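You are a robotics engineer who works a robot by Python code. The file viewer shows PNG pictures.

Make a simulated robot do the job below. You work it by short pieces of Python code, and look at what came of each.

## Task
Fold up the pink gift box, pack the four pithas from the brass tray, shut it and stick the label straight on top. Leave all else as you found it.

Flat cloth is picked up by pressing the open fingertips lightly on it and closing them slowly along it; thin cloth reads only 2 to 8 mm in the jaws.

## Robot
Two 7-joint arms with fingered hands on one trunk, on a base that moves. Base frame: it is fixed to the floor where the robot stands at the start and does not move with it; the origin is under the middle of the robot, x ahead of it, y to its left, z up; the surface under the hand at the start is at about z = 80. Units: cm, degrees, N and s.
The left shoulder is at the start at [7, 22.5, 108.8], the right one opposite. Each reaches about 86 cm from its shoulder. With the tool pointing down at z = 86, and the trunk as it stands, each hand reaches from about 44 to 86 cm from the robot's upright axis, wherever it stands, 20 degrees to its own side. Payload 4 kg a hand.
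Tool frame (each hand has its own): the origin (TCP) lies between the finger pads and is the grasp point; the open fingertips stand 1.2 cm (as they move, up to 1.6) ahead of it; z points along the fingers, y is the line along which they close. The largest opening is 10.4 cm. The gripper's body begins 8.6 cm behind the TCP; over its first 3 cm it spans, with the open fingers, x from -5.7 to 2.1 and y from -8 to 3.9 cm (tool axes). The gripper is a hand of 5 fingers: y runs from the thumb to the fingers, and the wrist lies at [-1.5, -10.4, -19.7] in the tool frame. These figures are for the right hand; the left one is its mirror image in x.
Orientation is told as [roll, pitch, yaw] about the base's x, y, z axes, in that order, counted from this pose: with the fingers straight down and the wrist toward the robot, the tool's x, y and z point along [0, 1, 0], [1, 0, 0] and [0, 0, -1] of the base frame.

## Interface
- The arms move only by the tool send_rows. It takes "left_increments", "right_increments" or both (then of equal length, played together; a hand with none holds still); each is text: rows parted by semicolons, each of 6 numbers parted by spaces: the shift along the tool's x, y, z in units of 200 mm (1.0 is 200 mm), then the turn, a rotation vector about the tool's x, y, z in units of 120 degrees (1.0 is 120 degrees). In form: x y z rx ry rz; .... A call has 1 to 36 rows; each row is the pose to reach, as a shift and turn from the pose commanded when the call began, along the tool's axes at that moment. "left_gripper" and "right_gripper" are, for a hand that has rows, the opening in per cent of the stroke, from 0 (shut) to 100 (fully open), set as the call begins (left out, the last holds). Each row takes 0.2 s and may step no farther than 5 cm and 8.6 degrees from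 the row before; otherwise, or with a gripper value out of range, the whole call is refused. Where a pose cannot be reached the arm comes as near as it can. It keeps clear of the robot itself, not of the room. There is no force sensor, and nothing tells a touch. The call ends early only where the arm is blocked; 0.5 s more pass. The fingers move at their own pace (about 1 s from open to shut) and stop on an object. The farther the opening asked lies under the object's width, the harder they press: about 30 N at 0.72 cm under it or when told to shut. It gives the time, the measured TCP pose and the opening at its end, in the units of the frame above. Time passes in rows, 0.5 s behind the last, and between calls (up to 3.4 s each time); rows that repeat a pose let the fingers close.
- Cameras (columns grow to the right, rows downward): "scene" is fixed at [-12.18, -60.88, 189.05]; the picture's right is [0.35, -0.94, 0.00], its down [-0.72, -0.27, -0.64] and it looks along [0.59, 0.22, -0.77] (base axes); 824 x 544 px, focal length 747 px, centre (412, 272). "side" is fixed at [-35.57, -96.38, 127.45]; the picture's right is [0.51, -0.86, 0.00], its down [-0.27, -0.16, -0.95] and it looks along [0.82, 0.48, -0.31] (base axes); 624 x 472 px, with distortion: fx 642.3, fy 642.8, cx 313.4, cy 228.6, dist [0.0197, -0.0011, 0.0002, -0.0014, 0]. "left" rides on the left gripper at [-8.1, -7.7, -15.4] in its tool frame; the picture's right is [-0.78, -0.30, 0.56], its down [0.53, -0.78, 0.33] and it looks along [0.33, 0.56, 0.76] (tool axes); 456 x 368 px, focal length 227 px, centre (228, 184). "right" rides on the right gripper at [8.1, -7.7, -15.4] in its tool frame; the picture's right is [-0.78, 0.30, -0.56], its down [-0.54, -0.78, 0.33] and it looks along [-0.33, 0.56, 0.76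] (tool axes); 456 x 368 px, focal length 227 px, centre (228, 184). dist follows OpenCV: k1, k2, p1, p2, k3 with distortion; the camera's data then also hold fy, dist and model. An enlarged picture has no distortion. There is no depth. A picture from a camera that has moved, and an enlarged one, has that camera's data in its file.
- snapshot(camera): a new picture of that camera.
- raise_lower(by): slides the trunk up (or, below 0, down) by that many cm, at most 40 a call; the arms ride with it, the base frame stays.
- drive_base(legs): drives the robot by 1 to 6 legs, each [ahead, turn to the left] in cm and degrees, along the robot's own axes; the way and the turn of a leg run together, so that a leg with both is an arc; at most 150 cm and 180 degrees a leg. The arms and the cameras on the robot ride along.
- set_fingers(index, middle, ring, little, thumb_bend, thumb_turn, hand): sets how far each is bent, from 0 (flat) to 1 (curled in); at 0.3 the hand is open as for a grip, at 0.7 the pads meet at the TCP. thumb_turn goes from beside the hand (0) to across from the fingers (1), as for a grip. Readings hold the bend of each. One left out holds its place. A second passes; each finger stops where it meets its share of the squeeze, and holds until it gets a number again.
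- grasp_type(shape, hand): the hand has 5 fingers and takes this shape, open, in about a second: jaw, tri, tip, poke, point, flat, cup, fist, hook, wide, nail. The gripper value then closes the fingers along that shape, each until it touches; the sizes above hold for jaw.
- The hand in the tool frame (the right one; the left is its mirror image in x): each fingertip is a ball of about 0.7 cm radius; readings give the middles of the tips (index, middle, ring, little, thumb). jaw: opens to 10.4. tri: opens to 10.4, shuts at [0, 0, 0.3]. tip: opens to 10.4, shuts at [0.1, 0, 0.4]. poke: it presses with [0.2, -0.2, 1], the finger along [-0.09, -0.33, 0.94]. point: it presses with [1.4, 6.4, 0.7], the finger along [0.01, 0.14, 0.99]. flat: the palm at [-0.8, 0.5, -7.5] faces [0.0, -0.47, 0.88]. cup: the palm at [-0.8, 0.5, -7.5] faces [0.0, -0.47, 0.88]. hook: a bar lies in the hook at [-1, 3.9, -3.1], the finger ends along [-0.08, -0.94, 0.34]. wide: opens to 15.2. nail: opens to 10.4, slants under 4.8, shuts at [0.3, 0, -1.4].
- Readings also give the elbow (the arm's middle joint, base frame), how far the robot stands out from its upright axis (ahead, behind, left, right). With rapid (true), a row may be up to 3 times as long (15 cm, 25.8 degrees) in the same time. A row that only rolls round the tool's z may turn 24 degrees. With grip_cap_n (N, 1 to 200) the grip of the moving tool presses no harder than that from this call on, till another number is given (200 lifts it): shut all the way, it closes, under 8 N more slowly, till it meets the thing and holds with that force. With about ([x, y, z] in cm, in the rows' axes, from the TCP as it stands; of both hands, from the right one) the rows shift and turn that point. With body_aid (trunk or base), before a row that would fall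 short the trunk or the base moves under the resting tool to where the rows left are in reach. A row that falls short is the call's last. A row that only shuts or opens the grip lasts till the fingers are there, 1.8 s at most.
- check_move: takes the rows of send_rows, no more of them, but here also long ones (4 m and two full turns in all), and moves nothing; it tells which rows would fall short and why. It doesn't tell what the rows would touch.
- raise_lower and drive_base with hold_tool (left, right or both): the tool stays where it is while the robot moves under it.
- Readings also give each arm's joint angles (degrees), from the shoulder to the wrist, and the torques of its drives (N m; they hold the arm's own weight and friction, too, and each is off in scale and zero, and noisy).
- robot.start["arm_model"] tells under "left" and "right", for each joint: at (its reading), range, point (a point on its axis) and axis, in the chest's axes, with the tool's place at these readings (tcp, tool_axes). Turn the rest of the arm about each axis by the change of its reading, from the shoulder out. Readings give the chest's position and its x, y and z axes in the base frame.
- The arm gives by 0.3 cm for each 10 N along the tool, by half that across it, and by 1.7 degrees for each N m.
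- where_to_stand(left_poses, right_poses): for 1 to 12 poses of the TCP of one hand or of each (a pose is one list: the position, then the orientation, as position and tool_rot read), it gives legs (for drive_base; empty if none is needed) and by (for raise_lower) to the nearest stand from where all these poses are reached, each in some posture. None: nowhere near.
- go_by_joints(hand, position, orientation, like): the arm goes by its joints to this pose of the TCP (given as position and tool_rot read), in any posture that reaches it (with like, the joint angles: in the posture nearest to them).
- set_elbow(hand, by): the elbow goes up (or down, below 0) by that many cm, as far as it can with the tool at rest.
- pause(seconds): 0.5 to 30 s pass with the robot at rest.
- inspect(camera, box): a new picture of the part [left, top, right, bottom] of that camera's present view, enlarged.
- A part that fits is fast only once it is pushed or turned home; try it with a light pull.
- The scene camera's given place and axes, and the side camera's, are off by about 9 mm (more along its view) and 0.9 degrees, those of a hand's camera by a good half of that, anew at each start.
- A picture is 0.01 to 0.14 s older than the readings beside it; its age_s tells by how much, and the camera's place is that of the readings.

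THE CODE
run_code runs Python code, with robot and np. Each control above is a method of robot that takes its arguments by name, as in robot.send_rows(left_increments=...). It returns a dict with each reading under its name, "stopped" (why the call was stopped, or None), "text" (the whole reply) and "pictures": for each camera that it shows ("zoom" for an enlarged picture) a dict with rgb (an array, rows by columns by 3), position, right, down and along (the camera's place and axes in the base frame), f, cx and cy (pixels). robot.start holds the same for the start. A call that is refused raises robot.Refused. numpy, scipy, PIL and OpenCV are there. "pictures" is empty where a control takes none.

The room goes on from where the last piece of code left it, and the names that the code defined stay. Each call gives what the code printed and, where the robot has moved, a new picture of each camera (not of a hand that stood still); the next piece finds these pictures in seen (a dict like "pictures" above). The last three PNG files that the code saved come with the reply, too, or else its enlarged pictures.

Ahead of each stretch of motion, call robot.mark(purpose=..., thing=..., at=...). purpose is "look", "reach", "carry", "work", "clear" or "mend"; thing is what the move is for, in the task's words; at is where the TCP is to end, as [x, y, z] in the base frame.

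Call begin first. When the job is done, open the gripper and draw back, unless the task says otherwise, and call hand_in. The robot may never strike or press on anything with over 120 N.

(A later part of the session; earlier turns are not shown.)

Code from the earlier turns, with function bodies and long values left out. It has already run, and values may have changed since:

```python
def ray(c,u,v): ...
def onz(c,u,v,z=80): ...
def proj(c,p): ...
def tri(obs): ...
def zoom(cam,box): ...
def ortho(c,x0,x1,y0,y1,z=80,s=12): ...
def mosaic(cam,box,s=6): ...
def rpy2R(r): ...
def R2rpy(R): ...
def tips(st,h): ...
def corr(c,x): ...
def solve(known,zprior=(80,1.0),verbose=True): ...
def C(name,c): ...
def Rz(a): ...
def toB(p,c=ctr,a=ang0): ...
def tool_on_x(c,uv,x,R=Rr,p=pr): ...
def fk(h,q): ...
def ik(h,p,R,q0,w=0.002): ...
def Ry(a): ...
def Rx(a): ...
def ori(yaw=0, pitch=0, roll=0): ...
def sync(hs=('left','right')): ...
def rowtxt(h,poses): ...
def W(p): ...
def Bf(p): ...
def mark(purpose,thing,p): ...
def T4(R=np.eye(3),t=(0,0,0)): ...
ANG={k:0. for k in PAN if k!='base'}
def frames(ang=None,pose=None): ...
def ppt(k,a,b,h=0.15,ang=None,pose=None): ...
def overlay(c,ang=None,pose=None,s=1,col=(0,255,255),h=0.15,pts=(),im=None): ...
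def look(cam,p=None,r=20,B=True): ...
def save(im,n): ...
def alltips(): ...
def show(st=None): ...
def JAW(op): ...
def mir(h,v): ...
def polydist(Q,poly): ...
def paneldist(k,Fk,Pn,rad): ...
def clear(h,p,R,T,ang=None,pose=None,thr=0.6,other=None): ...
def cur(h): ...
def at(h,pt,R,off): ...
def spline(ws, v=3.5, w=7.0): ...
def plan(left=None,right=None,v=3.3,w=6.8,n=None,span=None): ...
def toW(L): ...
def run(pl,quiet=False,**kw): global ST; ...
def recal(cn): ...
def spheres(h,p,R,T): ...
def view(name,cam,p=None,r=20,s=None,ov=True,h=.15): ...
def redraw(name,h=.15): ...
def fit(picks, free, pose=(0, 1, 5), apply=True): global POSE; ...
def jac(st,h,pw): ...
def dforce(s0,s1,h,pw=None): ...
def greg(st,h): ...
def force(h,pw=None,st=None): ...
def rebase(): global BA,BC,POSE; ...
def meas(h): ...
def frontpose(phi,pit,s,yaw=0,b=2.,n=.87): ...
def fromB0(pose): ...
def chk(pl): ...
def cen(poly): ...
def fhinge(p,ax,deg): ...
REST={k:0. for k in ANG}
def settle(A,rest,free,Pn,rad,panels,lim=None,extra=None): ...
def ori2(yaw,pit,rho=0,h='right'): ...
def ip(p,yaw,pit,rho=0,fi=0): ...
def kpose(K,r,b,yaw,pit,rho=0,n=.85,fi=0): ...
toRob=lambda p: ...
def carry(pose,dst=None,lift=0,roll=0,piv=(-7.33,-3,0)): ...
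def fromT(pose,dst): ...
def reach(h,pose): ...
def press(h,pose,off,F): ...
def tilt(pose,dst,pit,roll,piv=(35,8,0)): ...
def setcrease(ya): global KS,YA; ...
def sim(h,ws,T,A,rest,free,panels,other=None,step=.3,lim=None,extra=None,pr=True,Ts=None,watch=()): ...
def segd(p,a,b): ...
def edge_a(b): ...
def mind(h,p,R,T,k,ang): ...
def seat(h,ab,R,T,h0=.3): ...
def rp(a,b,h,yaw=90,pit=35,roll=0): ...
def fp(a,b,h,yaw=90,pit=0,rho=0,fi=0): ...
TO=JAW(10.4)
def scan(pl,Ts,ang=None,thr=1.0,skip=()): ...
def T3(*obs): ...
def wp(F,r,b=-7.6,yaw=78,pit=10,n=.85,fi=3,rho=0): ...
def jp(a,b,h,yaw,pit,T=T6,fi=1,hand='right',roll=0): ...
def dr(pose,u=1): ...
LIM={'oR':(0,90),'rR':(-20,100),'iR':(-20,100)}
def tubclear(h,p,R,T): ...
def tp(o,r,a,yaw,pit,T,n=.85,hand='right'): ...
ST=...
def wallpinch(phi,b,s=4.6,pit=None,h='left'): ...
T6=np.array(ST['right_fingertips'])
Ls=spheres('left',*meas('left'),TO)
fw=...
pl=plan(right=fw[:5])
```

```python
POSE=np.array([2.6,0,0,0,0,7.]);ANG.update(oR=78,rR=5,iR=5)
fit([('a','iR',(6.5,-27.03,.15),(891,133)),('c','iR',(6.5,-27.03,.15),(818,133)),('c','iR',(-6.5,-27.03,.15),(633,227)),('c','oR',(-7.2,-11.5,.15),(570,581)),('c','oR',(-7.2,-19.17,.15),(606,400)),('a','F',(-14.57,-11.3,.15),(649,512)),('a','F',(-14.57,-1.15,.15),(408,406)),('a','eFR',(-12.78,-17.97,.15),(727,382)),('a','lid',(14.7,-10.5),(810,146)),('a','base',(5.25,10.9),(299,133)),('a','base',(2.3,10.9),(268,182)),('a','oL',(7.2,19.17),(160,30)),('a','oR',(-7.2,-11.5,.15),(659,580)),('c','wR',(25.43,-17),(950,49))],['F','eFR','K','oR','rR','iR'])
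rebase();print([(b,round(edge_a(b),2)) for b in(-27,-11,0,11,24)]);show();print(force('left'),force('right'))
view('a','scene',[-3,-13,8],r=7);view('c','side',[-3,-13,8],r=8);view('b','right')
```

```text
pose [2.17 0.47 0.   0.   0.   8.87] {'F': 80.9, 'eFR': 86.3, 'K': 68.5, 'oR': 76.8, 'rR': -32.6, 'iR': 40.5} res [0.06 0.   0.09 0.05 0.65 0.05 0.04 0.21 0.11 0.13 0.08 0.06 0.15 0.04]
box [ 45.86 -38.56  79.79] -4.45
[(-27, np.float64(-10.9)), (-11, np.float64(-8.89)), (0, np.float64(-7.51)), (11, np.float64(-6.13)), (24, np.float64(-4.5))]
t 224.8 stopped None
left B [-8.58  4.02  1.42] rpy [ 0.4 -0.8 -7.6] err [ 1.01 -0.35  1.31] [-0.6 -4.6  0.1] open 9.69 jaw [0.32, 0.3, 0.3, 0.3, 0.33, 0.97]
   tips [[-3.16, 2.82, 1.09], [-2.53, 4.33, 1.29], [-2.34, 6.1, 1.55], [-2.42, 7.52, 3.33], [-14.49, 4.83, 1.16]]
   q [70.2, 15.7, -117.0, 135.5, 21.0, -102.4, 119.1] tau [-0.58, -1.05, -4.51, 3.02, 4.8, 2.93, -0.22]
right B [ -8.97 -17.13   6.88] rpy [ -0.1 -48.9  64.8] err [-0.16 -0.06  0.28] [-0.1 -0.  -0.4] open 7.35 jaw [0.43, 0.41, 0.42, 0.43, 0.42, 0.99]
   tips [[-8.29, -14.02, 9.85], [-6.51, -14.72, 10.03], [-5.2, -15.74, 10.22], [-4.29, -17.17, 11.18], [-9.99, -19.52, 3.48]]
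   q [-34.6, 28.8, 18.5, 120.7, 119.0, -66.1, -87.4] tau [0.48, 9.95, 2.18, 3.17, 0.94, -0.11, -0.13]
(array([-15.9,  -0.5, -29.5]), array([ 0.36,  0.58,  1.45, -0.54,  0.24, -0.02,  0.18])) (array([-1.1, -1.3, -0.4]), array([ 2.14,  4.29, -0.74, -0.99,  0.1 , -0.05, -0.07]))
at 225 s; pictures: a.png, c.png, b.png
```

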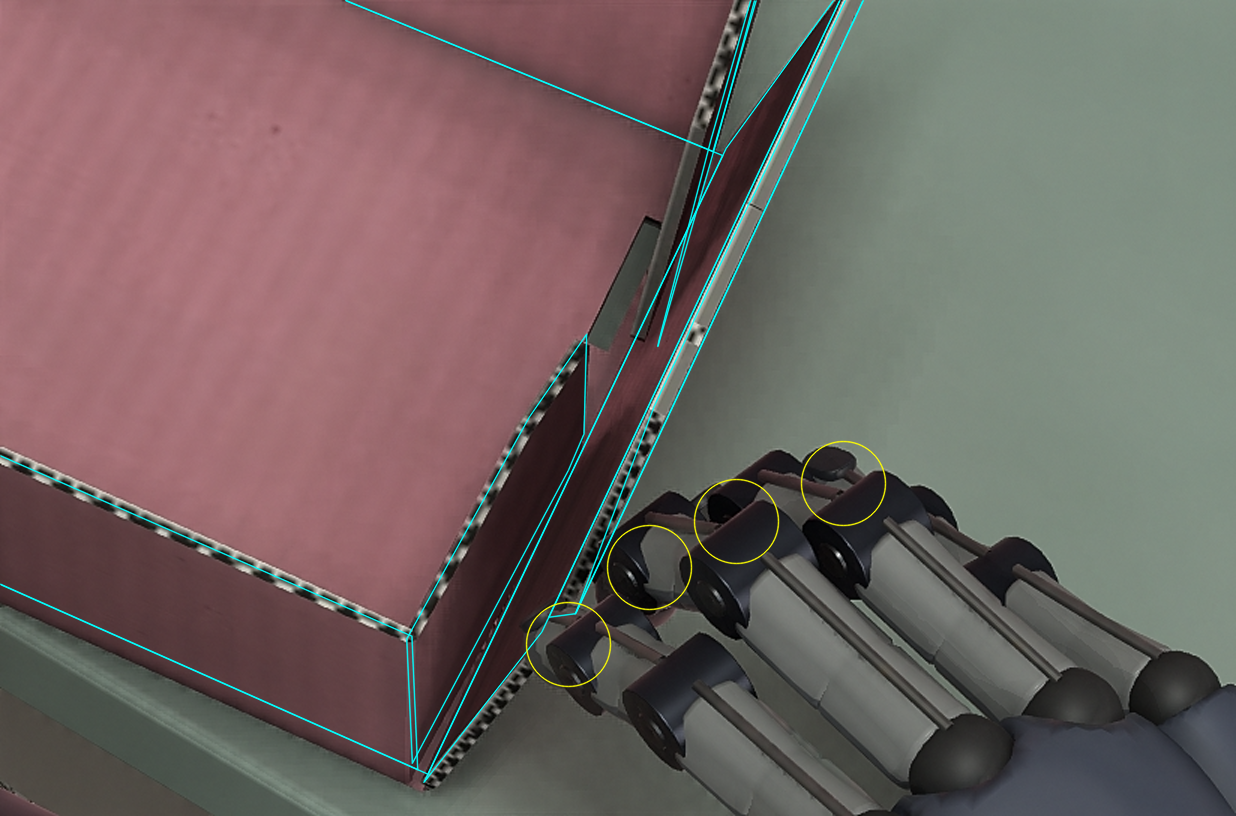

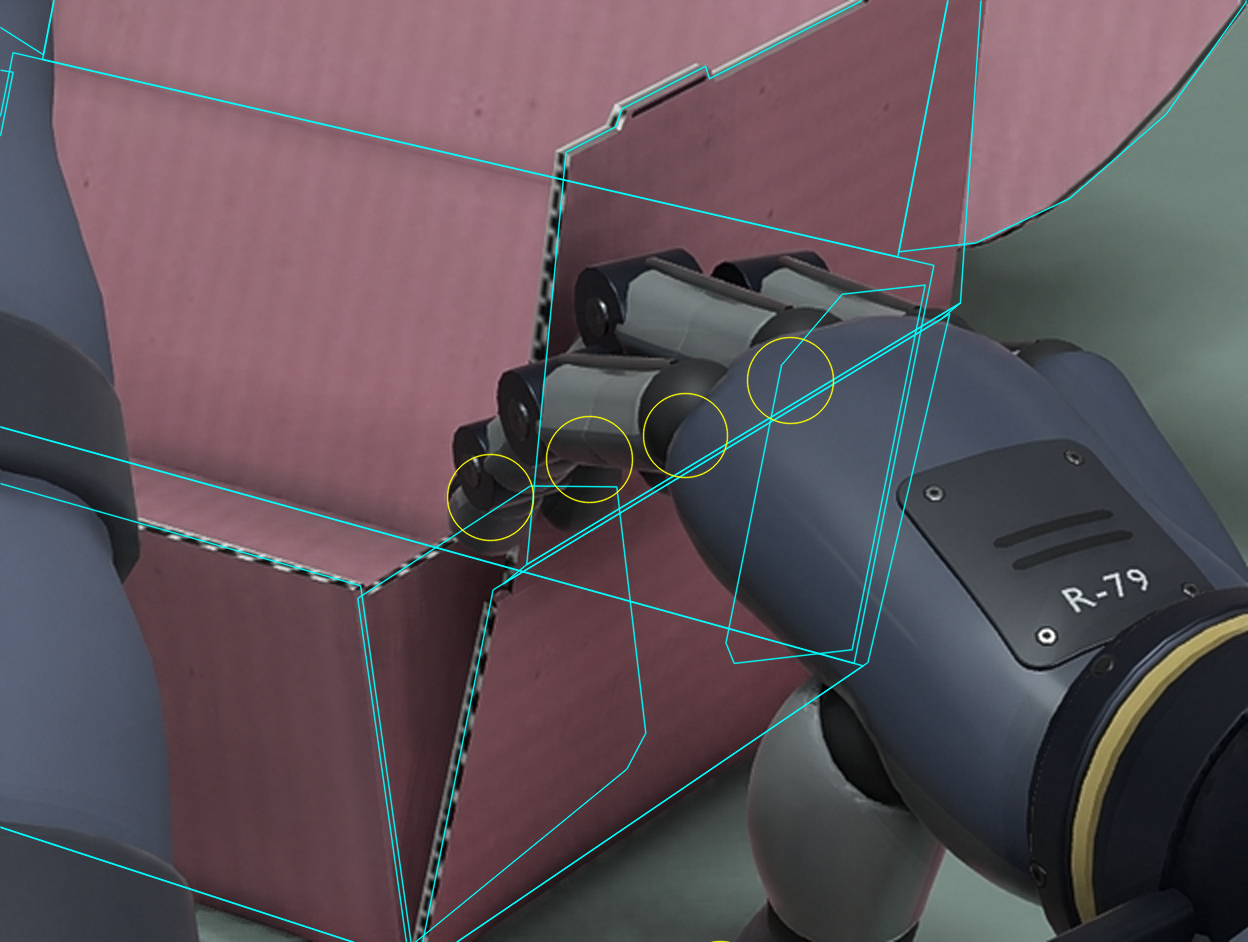

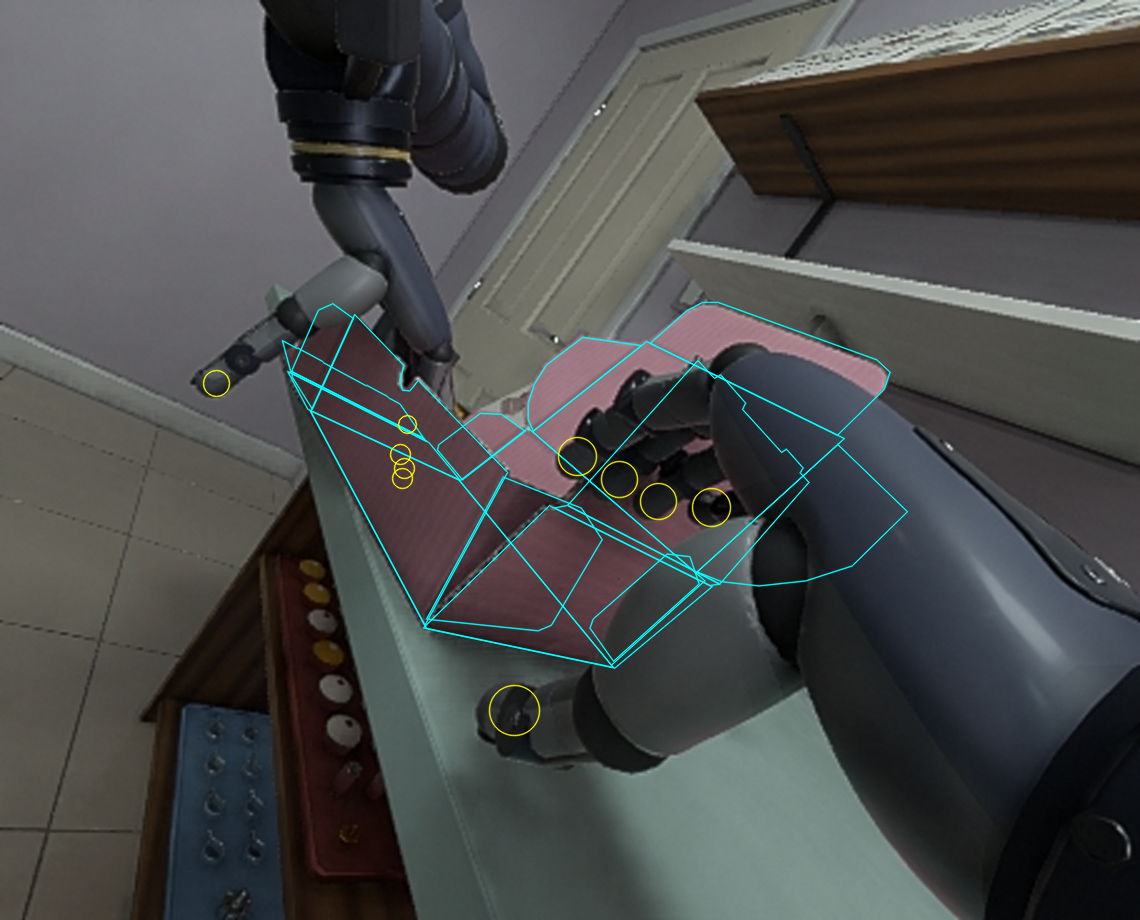

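```python
ANG.update(rR=4,iR=4);REST.update(oR=25,rR=0,iR=0);Ls=spheres('left',*meas('left'),TO)
fw=[jp(-6.3,-14.9,10.0,84,47,T6),jp(-5.9,-14.9,10.1,99,45,T6),jp(-3,-14.3,10.3,97,45,T6)+(2.,),jp(-0.6,-12.6,10.5,92,47,T6)+(2.,),jp(0,-9.4,10.7,90,49,T6)+(2.,),tp(88,4.3,-1,90,46,T6)+(1.6,)]
A,rs=sim('right',[meas('right')]+fw,T6,ANG,REST,['oR','rR','iR'],['oR','rR','iR'],lim=LIM,watch=[('iR','index_tip'),('oR','thumb_tip')])
p,R=cur('left');lw=[(p+[.9,-.2,0],R)]
pl=plan(right=fw,left=lw,span={'left':(0,.3)});ok=chk(pl)
for w in pl['right']:
    print({k:v for k,v in clear('right',*w,T6,thr=1.0,other=Ls).items() if k in('F','K','wR','hand','table')},tubclear('right',*w,T6),(w[0]+w[1]@T6[1]).round(1))
```

```text
1 {'oR': 70, 'rR': 13, 'iR': 10} {'iR:middle_tip': 1.0} low 3.1 [[-8.1, -21.8, -0.6], [-7.9, -18.1, -7.3]]
2 {'oR': 70, 'rR': 13, 'iR': 10} {'iR:middle_tip': 1.0, 'iR:ring_tip': 0.0} low 3.4 [[-7.6, -21.8, -1.0], [-5.9, -18.5, -7.6]]
3 {'oR': 73, 'rR': 14, 'iR': 11} {'iR:middle_tip': 1.1} low 3.6 [[-4.8, -21.8, -1.0], [-3.2, -18.1, -7.3]]
4 {'oR': 81, 'rR': 17, 'iR': 13} {'iR:middle_tip': 1.3} low 3.6 [[-2.4, -21.7, -0.8], [-1.4, -16.7, -6.3]]
5 {'oR': 90, 'rR': 29, 'iR': 25} {'iR:middle_tip': 1.7} low 3.6 [[-1.8, -22.5, -0.7], [-1.0, -15.6, -3.5]]
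6 {'oR': 88, 'rR': 40, 'iR': 37} {'oR:thumb_tip': 0.4, 'iR:index_tip': 0.5, 'iR:middle_tip': 0.9} low 3.7 [[-1.8, -25.1, -0.7], [-1.0, -15.8, -0.7]]
13 rows: ok
{} ('wrist', 4.3) [ -6.5 -14.7   9.7]
{} ('wrist', 3.6) [ -6.4 -14.8   9.8]
{} ('wrist', 3.8) [ -6.3 -14.9  10. ]
{} ('wrist', 4.2) [ -6.3 -14.9  10. ]
{} ('wrist', 4.6) [ -6.2 -14.9  10.1]
{} ('wrist', 4.9) [ -5.7 -14.9  10.1]
{} ('wrist', 5.1) [ -3.7 -14.5  10.3]
{} ('wrist', 4.8) [ -1.8 -13.7  10.4]
{} ('wrist', 4.4) [ -0.5 -12.4  10.5]
{} ('wrist', 4.0) [ -0.1 -10.6  10.6]
{} ('wrist', 4.1) [-0.  -8.8 10.7]
{} ('wrist', 5.1) [-0.  -7.2 10.6]
{} ('wrist', 5.7) [-0.  -6.4 10.5]
at 225 s; pictures: scene, side
```

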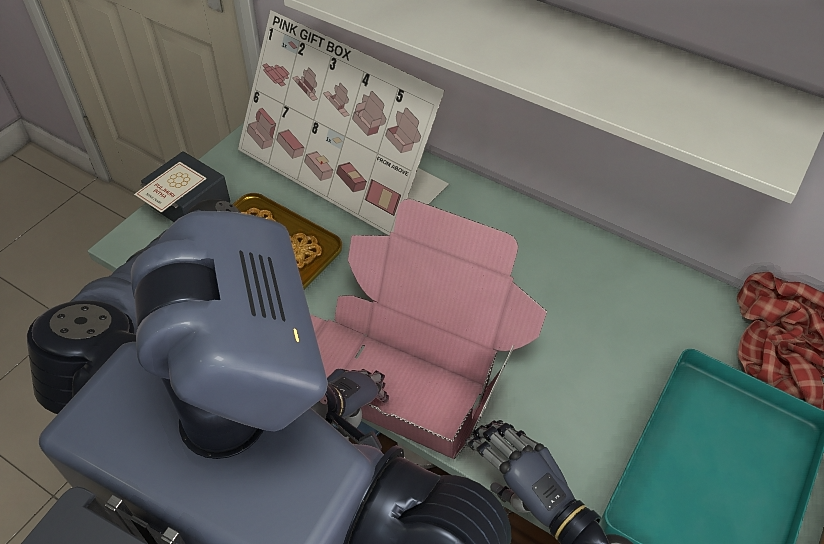

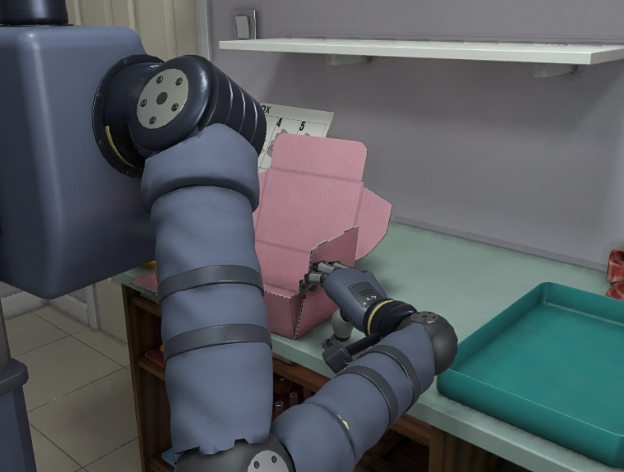

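```python
pl=plan(right=fw[:4],left=lw,span={'left':(0,.4)})
mark('work','right side flap of the pink gift box',fw[3][0]);run(pl);print(Bf(ST['right_elbow']),force('left'))
ANG.update(oR=84,rR=10,iR=10);view('a','scene',[0,-6,5],r=15);view('c','side',[-2,-10,5],r=14);view('b','right')
```

```text
t 228.5 stopped None
left B [-8.17  3.88  1.62] rpy [ 0.4 -0.4 -7.4] err [ 0.51 -0.28  1.51] [-0.6 -4.2  0.3] open 10.07 jaw [0.3, 0.32, 0.3, 0.3, 0.3, 0.97]
   tips [[-2.42, 2.49, 1.43], [-2.44, 4.29, 1.26], [-1.94, 5.99, 1.71], [-2.02, 7.4, 3.49], [-14.09, 4.67, 1.4]]
   q [70.6, 16.0, -116.1, 134.8, 22.0, -101.5, 118.2] tau [1.73, 0.0, -3.11, -0.77, 3.07, 2.22, -0.13]
right B [ -1.61 -15.83   7.72] rpy [ -0.3 -47.1  92.1] err [-0.05  0.08  0.11] [ 0.1 -0.2 -0.1] open 7.28 jaw [0.43, 0.42, 0.42, 0.43, 0.42, 0.99]
   tips [[-2.43, -12.67, 10.59], [-0.66, -12.65, 10.69], [1.1, -12.77, 10.97], [2.57, -13.6, 11.97], [-1.41, -18.54, 4.4]]
   q [2.3, 38.6, -4.8, 97.8, 122.6, -85.4, -84.0] tau [7.33, 11.22, 3.66, 2.86, 0.96, 0.17, -0.16]
[-30.20592732 -40.29274566  12.15460014] (array([ -5.3,  -3.6, -32.9]), array([-0.38,  0.3 ,  1.25, -0.5 ,  0.17, -0.02,  0.1 ]))
at 228 s; pictures: scene, right, left, side, a.png, c.png, b.png
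```

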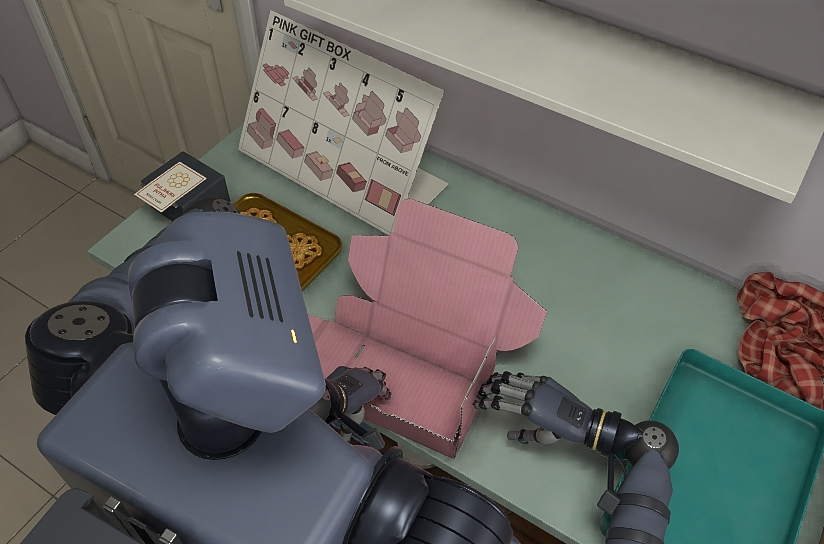

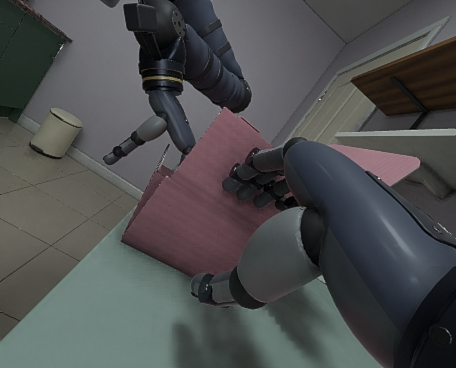

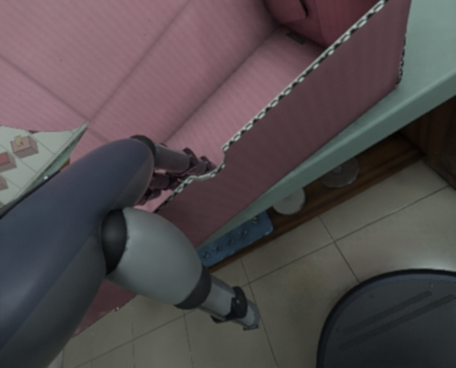

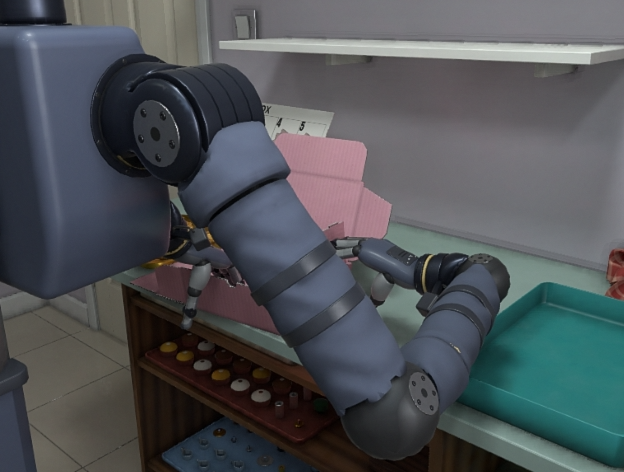

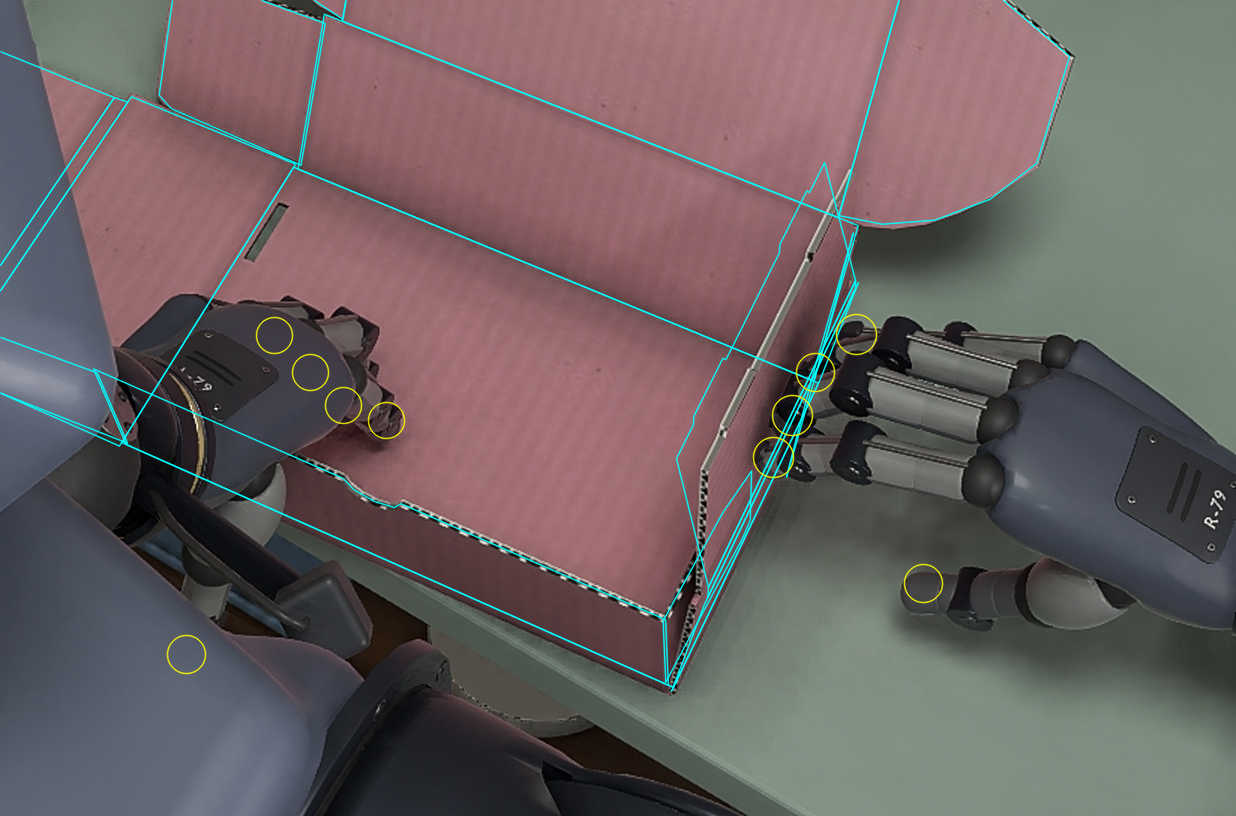

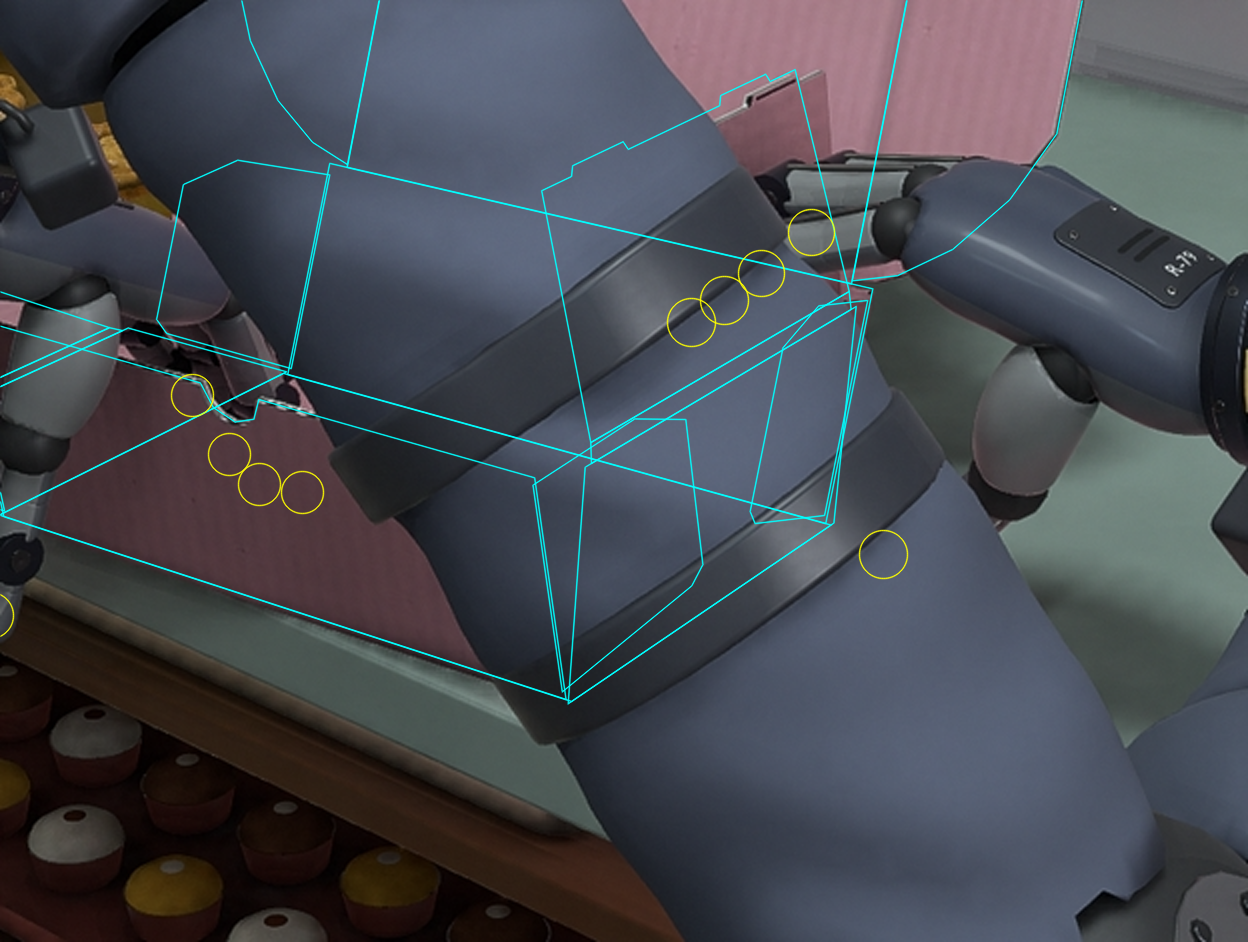

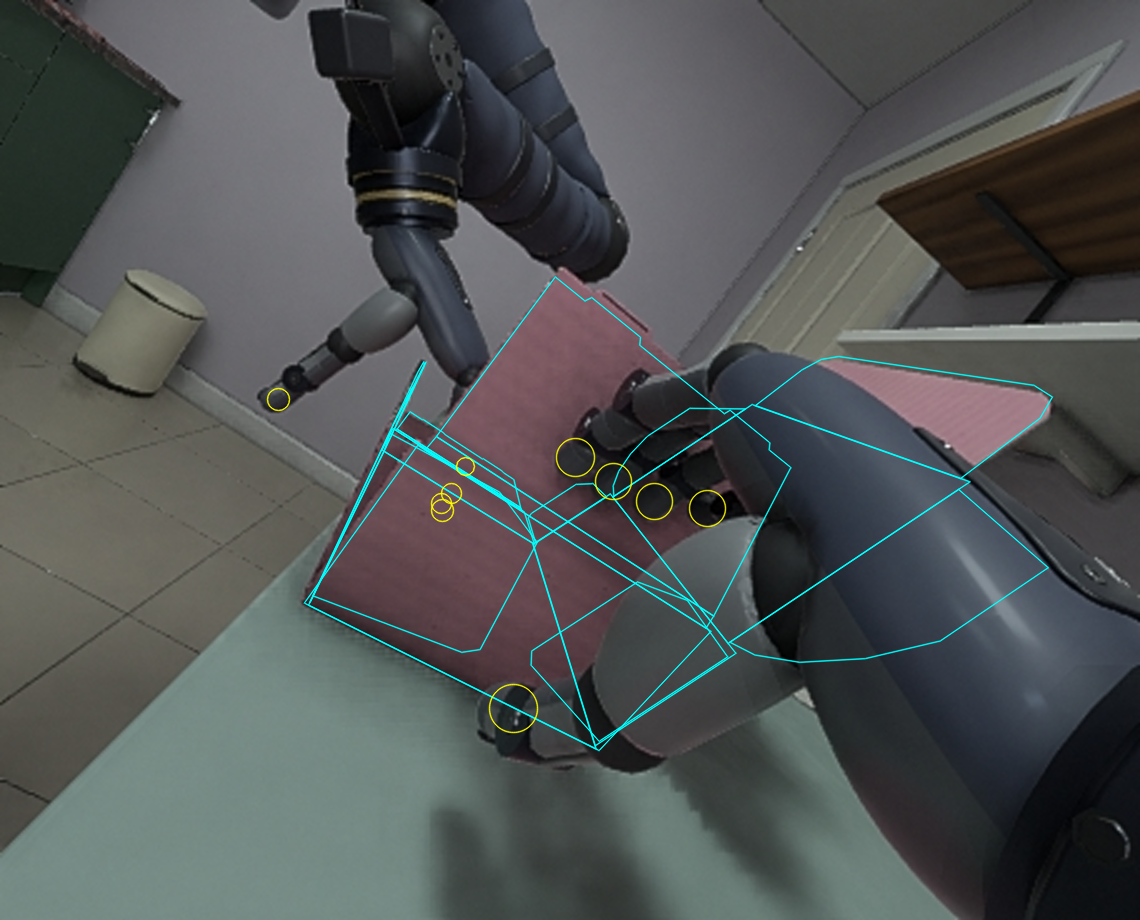

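```python
fw=[jp(-0.3,-11.0,11.7,91,47,T6)+(1.5,),jp(0,-8.6,11.7,90,48,T6)+(1.5,)]
pl=plan(right=fw)
if chk(pl):
    mark('work','right inner wall of the pink gift box',fw[-1][0]);run(pl);print(Bf(ST['right_elbow']),force('left'),force('right'))
    ANG.update(oR=90,rR=24,iR=24,eFR=90,eKR=90);view('a','scene',[0,-8,7],r=11);view('c','left');view('b','right')
```

```text
5 rows: ok
t 230.0 stopped None
left B [-8.44  3.96  1.65] rpy [ 0.4 -0.4 -7.4] err [ 0.24 -0.2   1.54] [-0.6 -4.2  0.3] open 10.14 jaw [0.3, 0.31, 0.3, 0.3, 0.3, 0.97]
   tips [[-2.69, 2.57, 1.46], [-2.57, 4.32, 1.32], [-2.21, 6.07, 1.74], [-2.28, 7.48, 3.52], [-14.36, 4.75, 1.43]]
   q [70.5, 15.9, -116.2, 134.9, 22.0, -101.7, 118.4] tau [2.88, 1.06, -2.33, -2.38, 2.49, 2.23, -0.13]
right B [ -1.33 -11.79   9.04] rpy [ -0.5 -48.2  90.4] err [-0.26  0.03  0.28] [ 0.2 -0.3  0.1] open 7.17 jaw [0.42, 0.43, 0.42, 0.43, 0.42, 0.99]
   tips [[-1.91, -8.56, 12.08], [-0.24, -8.85, 12.06], [1.47, -8.88, 12.35], [2.9, -9.78, 13.34], [-1.22, -14.43, 5.67]]
   q [2.5, 35.6, -6.8, 103.1, 119.3, -79.4, -79.9] tau [7.22, 8.65, 2.62, 3.01, 0.8, 0.28, -0.11]
[-30.04690668 -38.72570627  11.11460014] (array([ -1.4,  -5.4, -35.3]), array([-0.07,  1.03,  1.55, -0.56,  0.18,  0.02,  0.02])) (array([ 0.5, -0.3, -1.4]), array([ 1.18,  1.85, -0.75, -0.62,  0.07,  0.02,  0.  ]))
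at 230 s; pictures: scene, right, side, a.png, c.png, b.png
```

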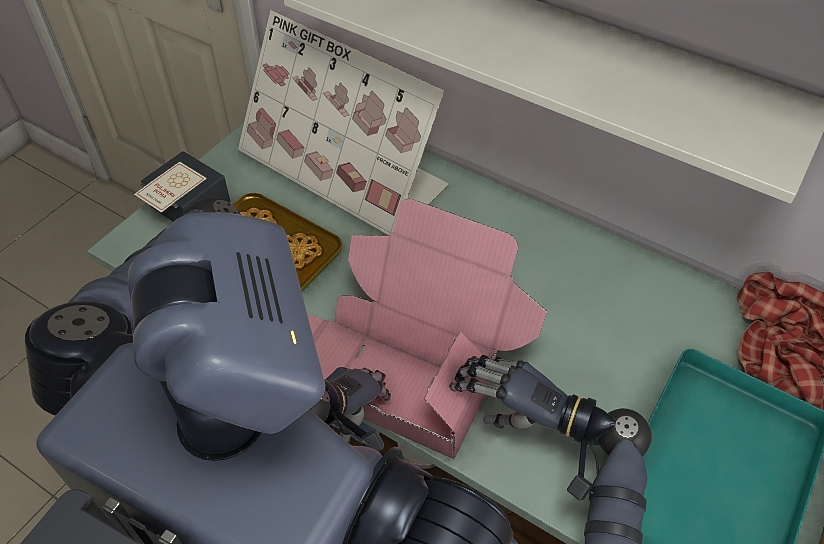

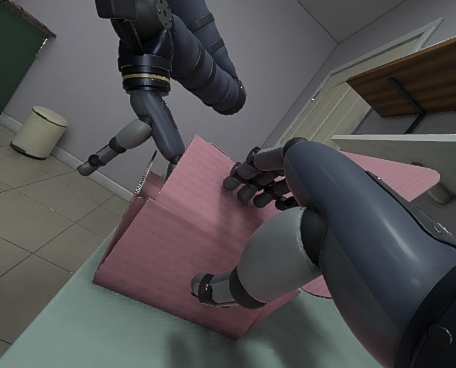

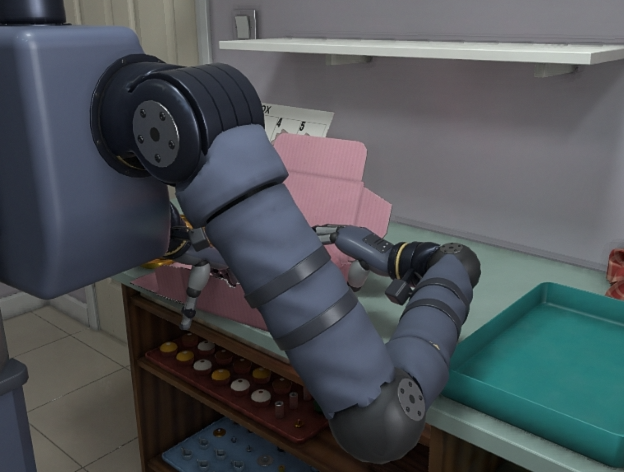

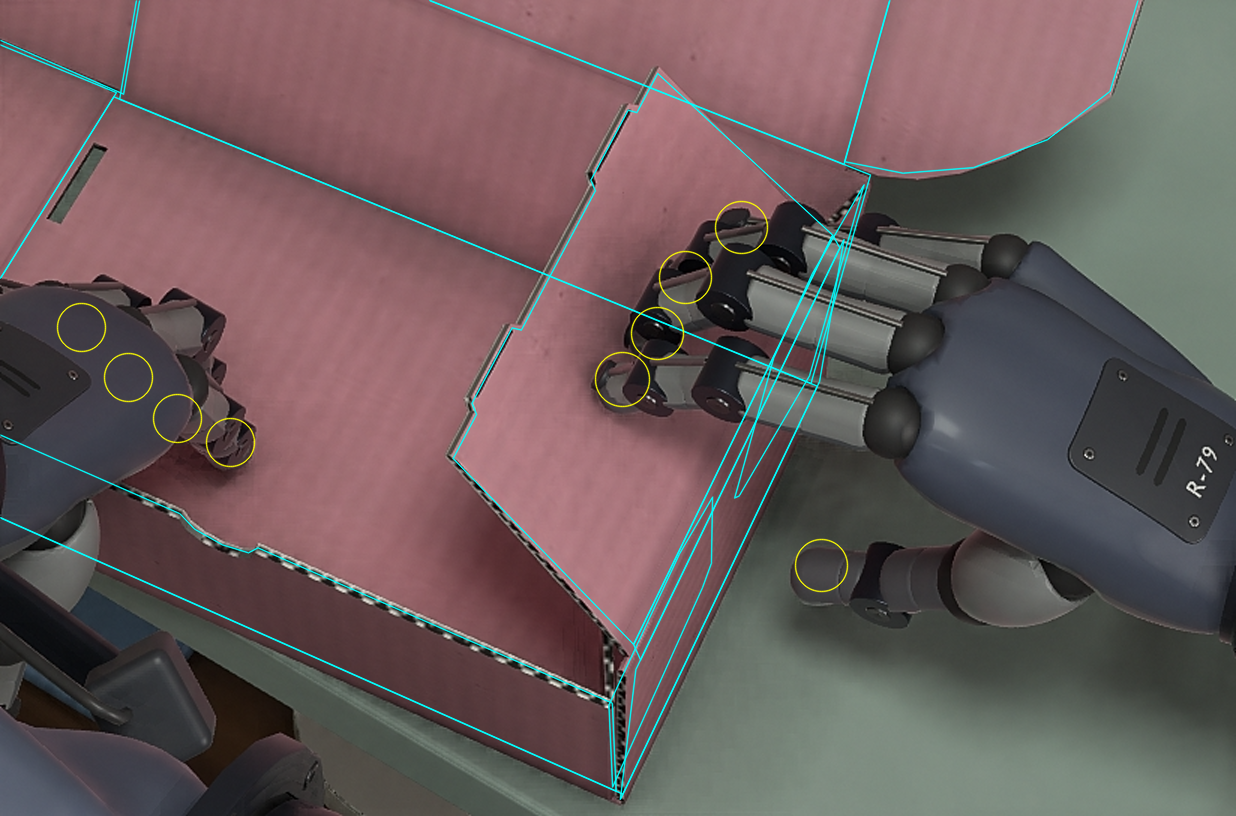

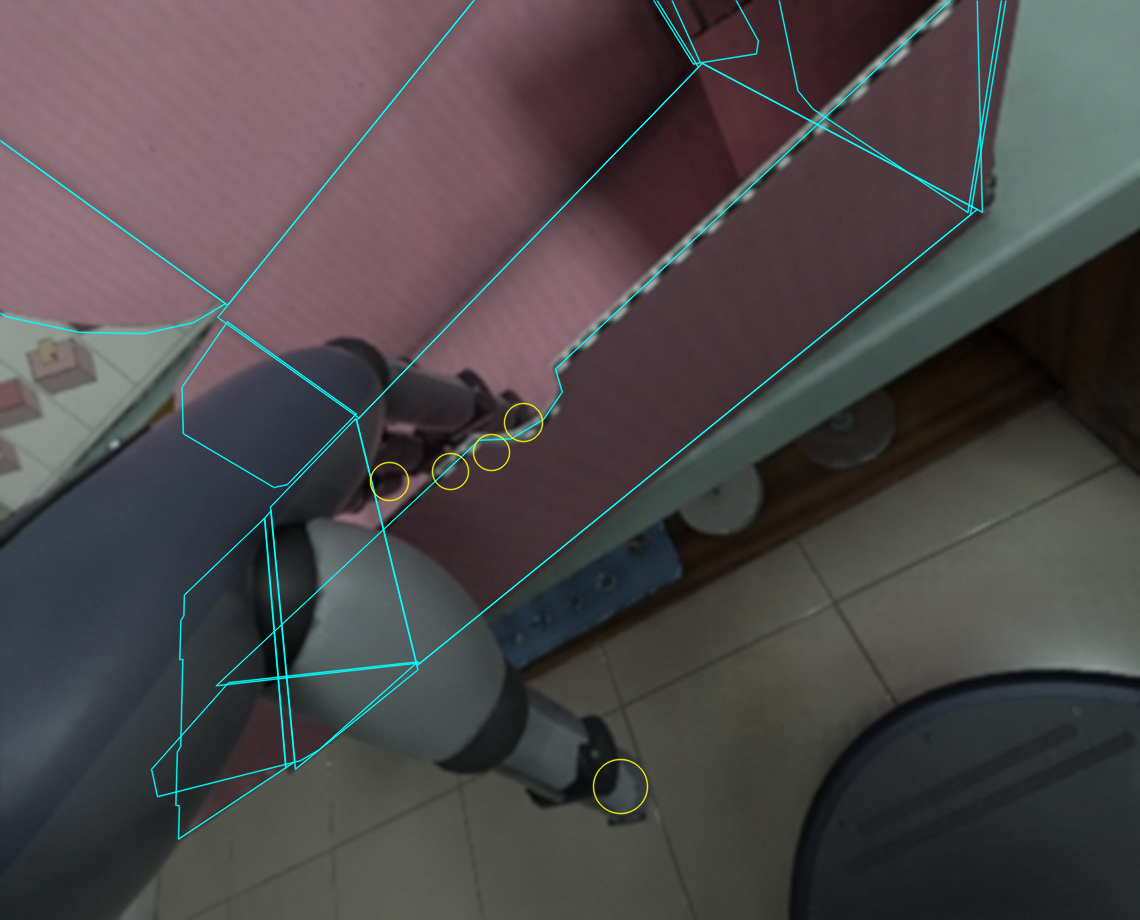

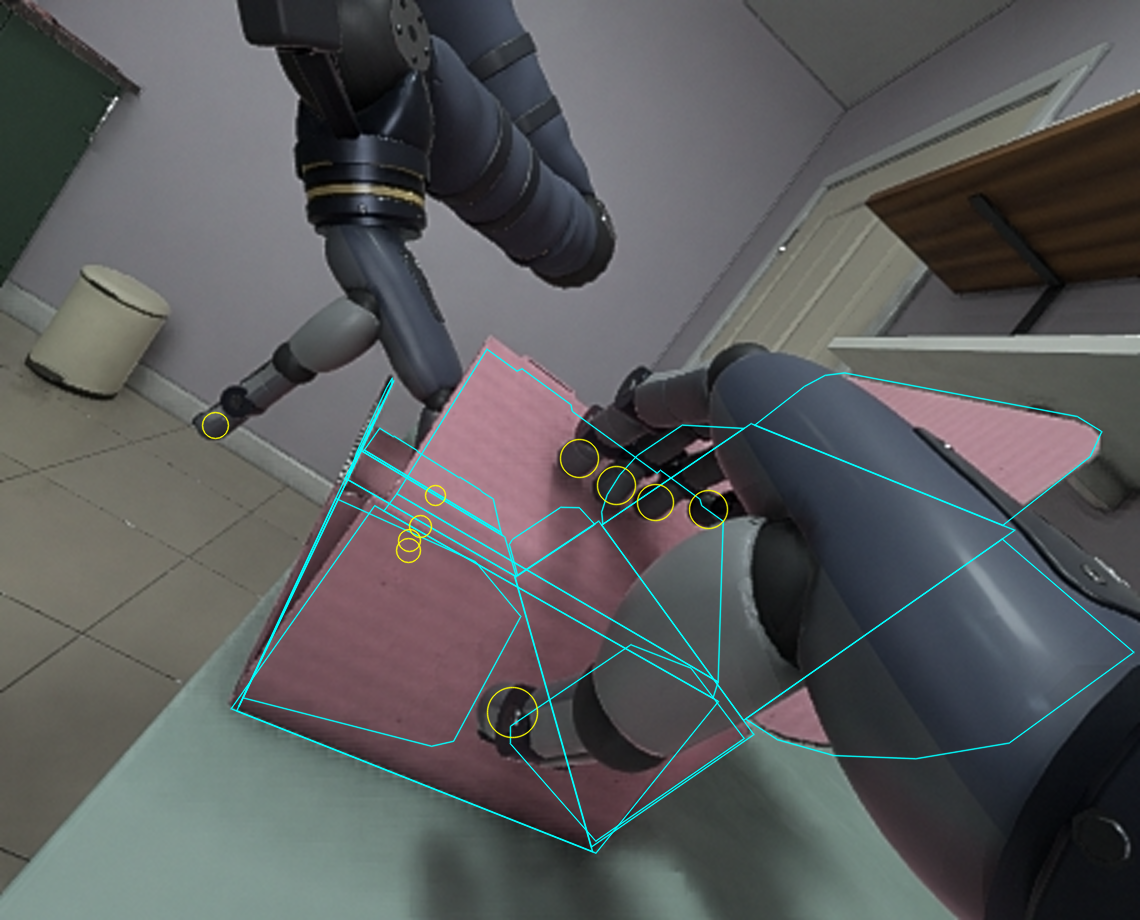

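```python
fw=[tp(84,5.0,-1,90,46,T6)+(1.2,),tp(86,4.2,-1,90,40,T6)+(1.2,)]
pl=plan(right=fw);print([(w[0]+w[1]@T6[1]).round(1) for w in fw])
if chk(pl):
    mark('work','right inner wall of the pink gift box',fw[-1][0]);run(pl);print(Bf(ST['right_elbow']))
    ANG.update(oR=88,rR=41,iR=41);view('a','scene',[0,-8,7],r=11);view('c','left');view('b','right')
```

```text
[array([-0. , -6.8, 11.1]), array([-0. , -5.9,  9.7])]
4 rows: ok
t 231.3 stopped None
left B [-8.37  4.04  1.58] rpy [ 0.4 -0.3 -7.4] err [ 0.32 -0.12  1.47] [-0.6 -4.1  0.3] open 10.22 jaw [0.3, 0.3, 0.3, 0.3, 0.3, 0.97]
   tips [[-2.62, 2.66, 1.38], [-2.45, 4.38, 1.22], [-2.14, 6.15, 1.66], [-2.21, 7.56, 3.44], [-14.28, 4.84, 1.37]]
   q [70.4, 15.9, -116.2, 134.9, 22.0, -101.8, 118.4] tau [3.5, 0.4, -2.37, -2.56, 2.32, 2.0, -0.17]
right B [-1.27 -9.63  7.74] rpy [ -0.6 -40.5  90.4] err [-0.18 -0.09  0.5 ] [ 0.5 -0.5  0.1] open 7.37 jaw [0.42, 0.41, 0.42, 0.43, 0.42, 0.99]
   tips [[-1.87, -6.11, 10.24], [-0.17, -5.89, 10.37], [1.53, -6.31, 10.64], [2.96, -7.06, 11.74], [-1.15, -12.7, 4.75]]
   q [4.5, 36.1, -11.7, 107.3, 110.7, -75.1, -74.5] tau [5.89, 9.18, 2.16, 2.7, 0.3, 0.08, -0.15]
[-29.16500957 -38.58693493  11.15460014]
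at 231 s; pictures: scene, right, side, a.png, c.png, b.png
```

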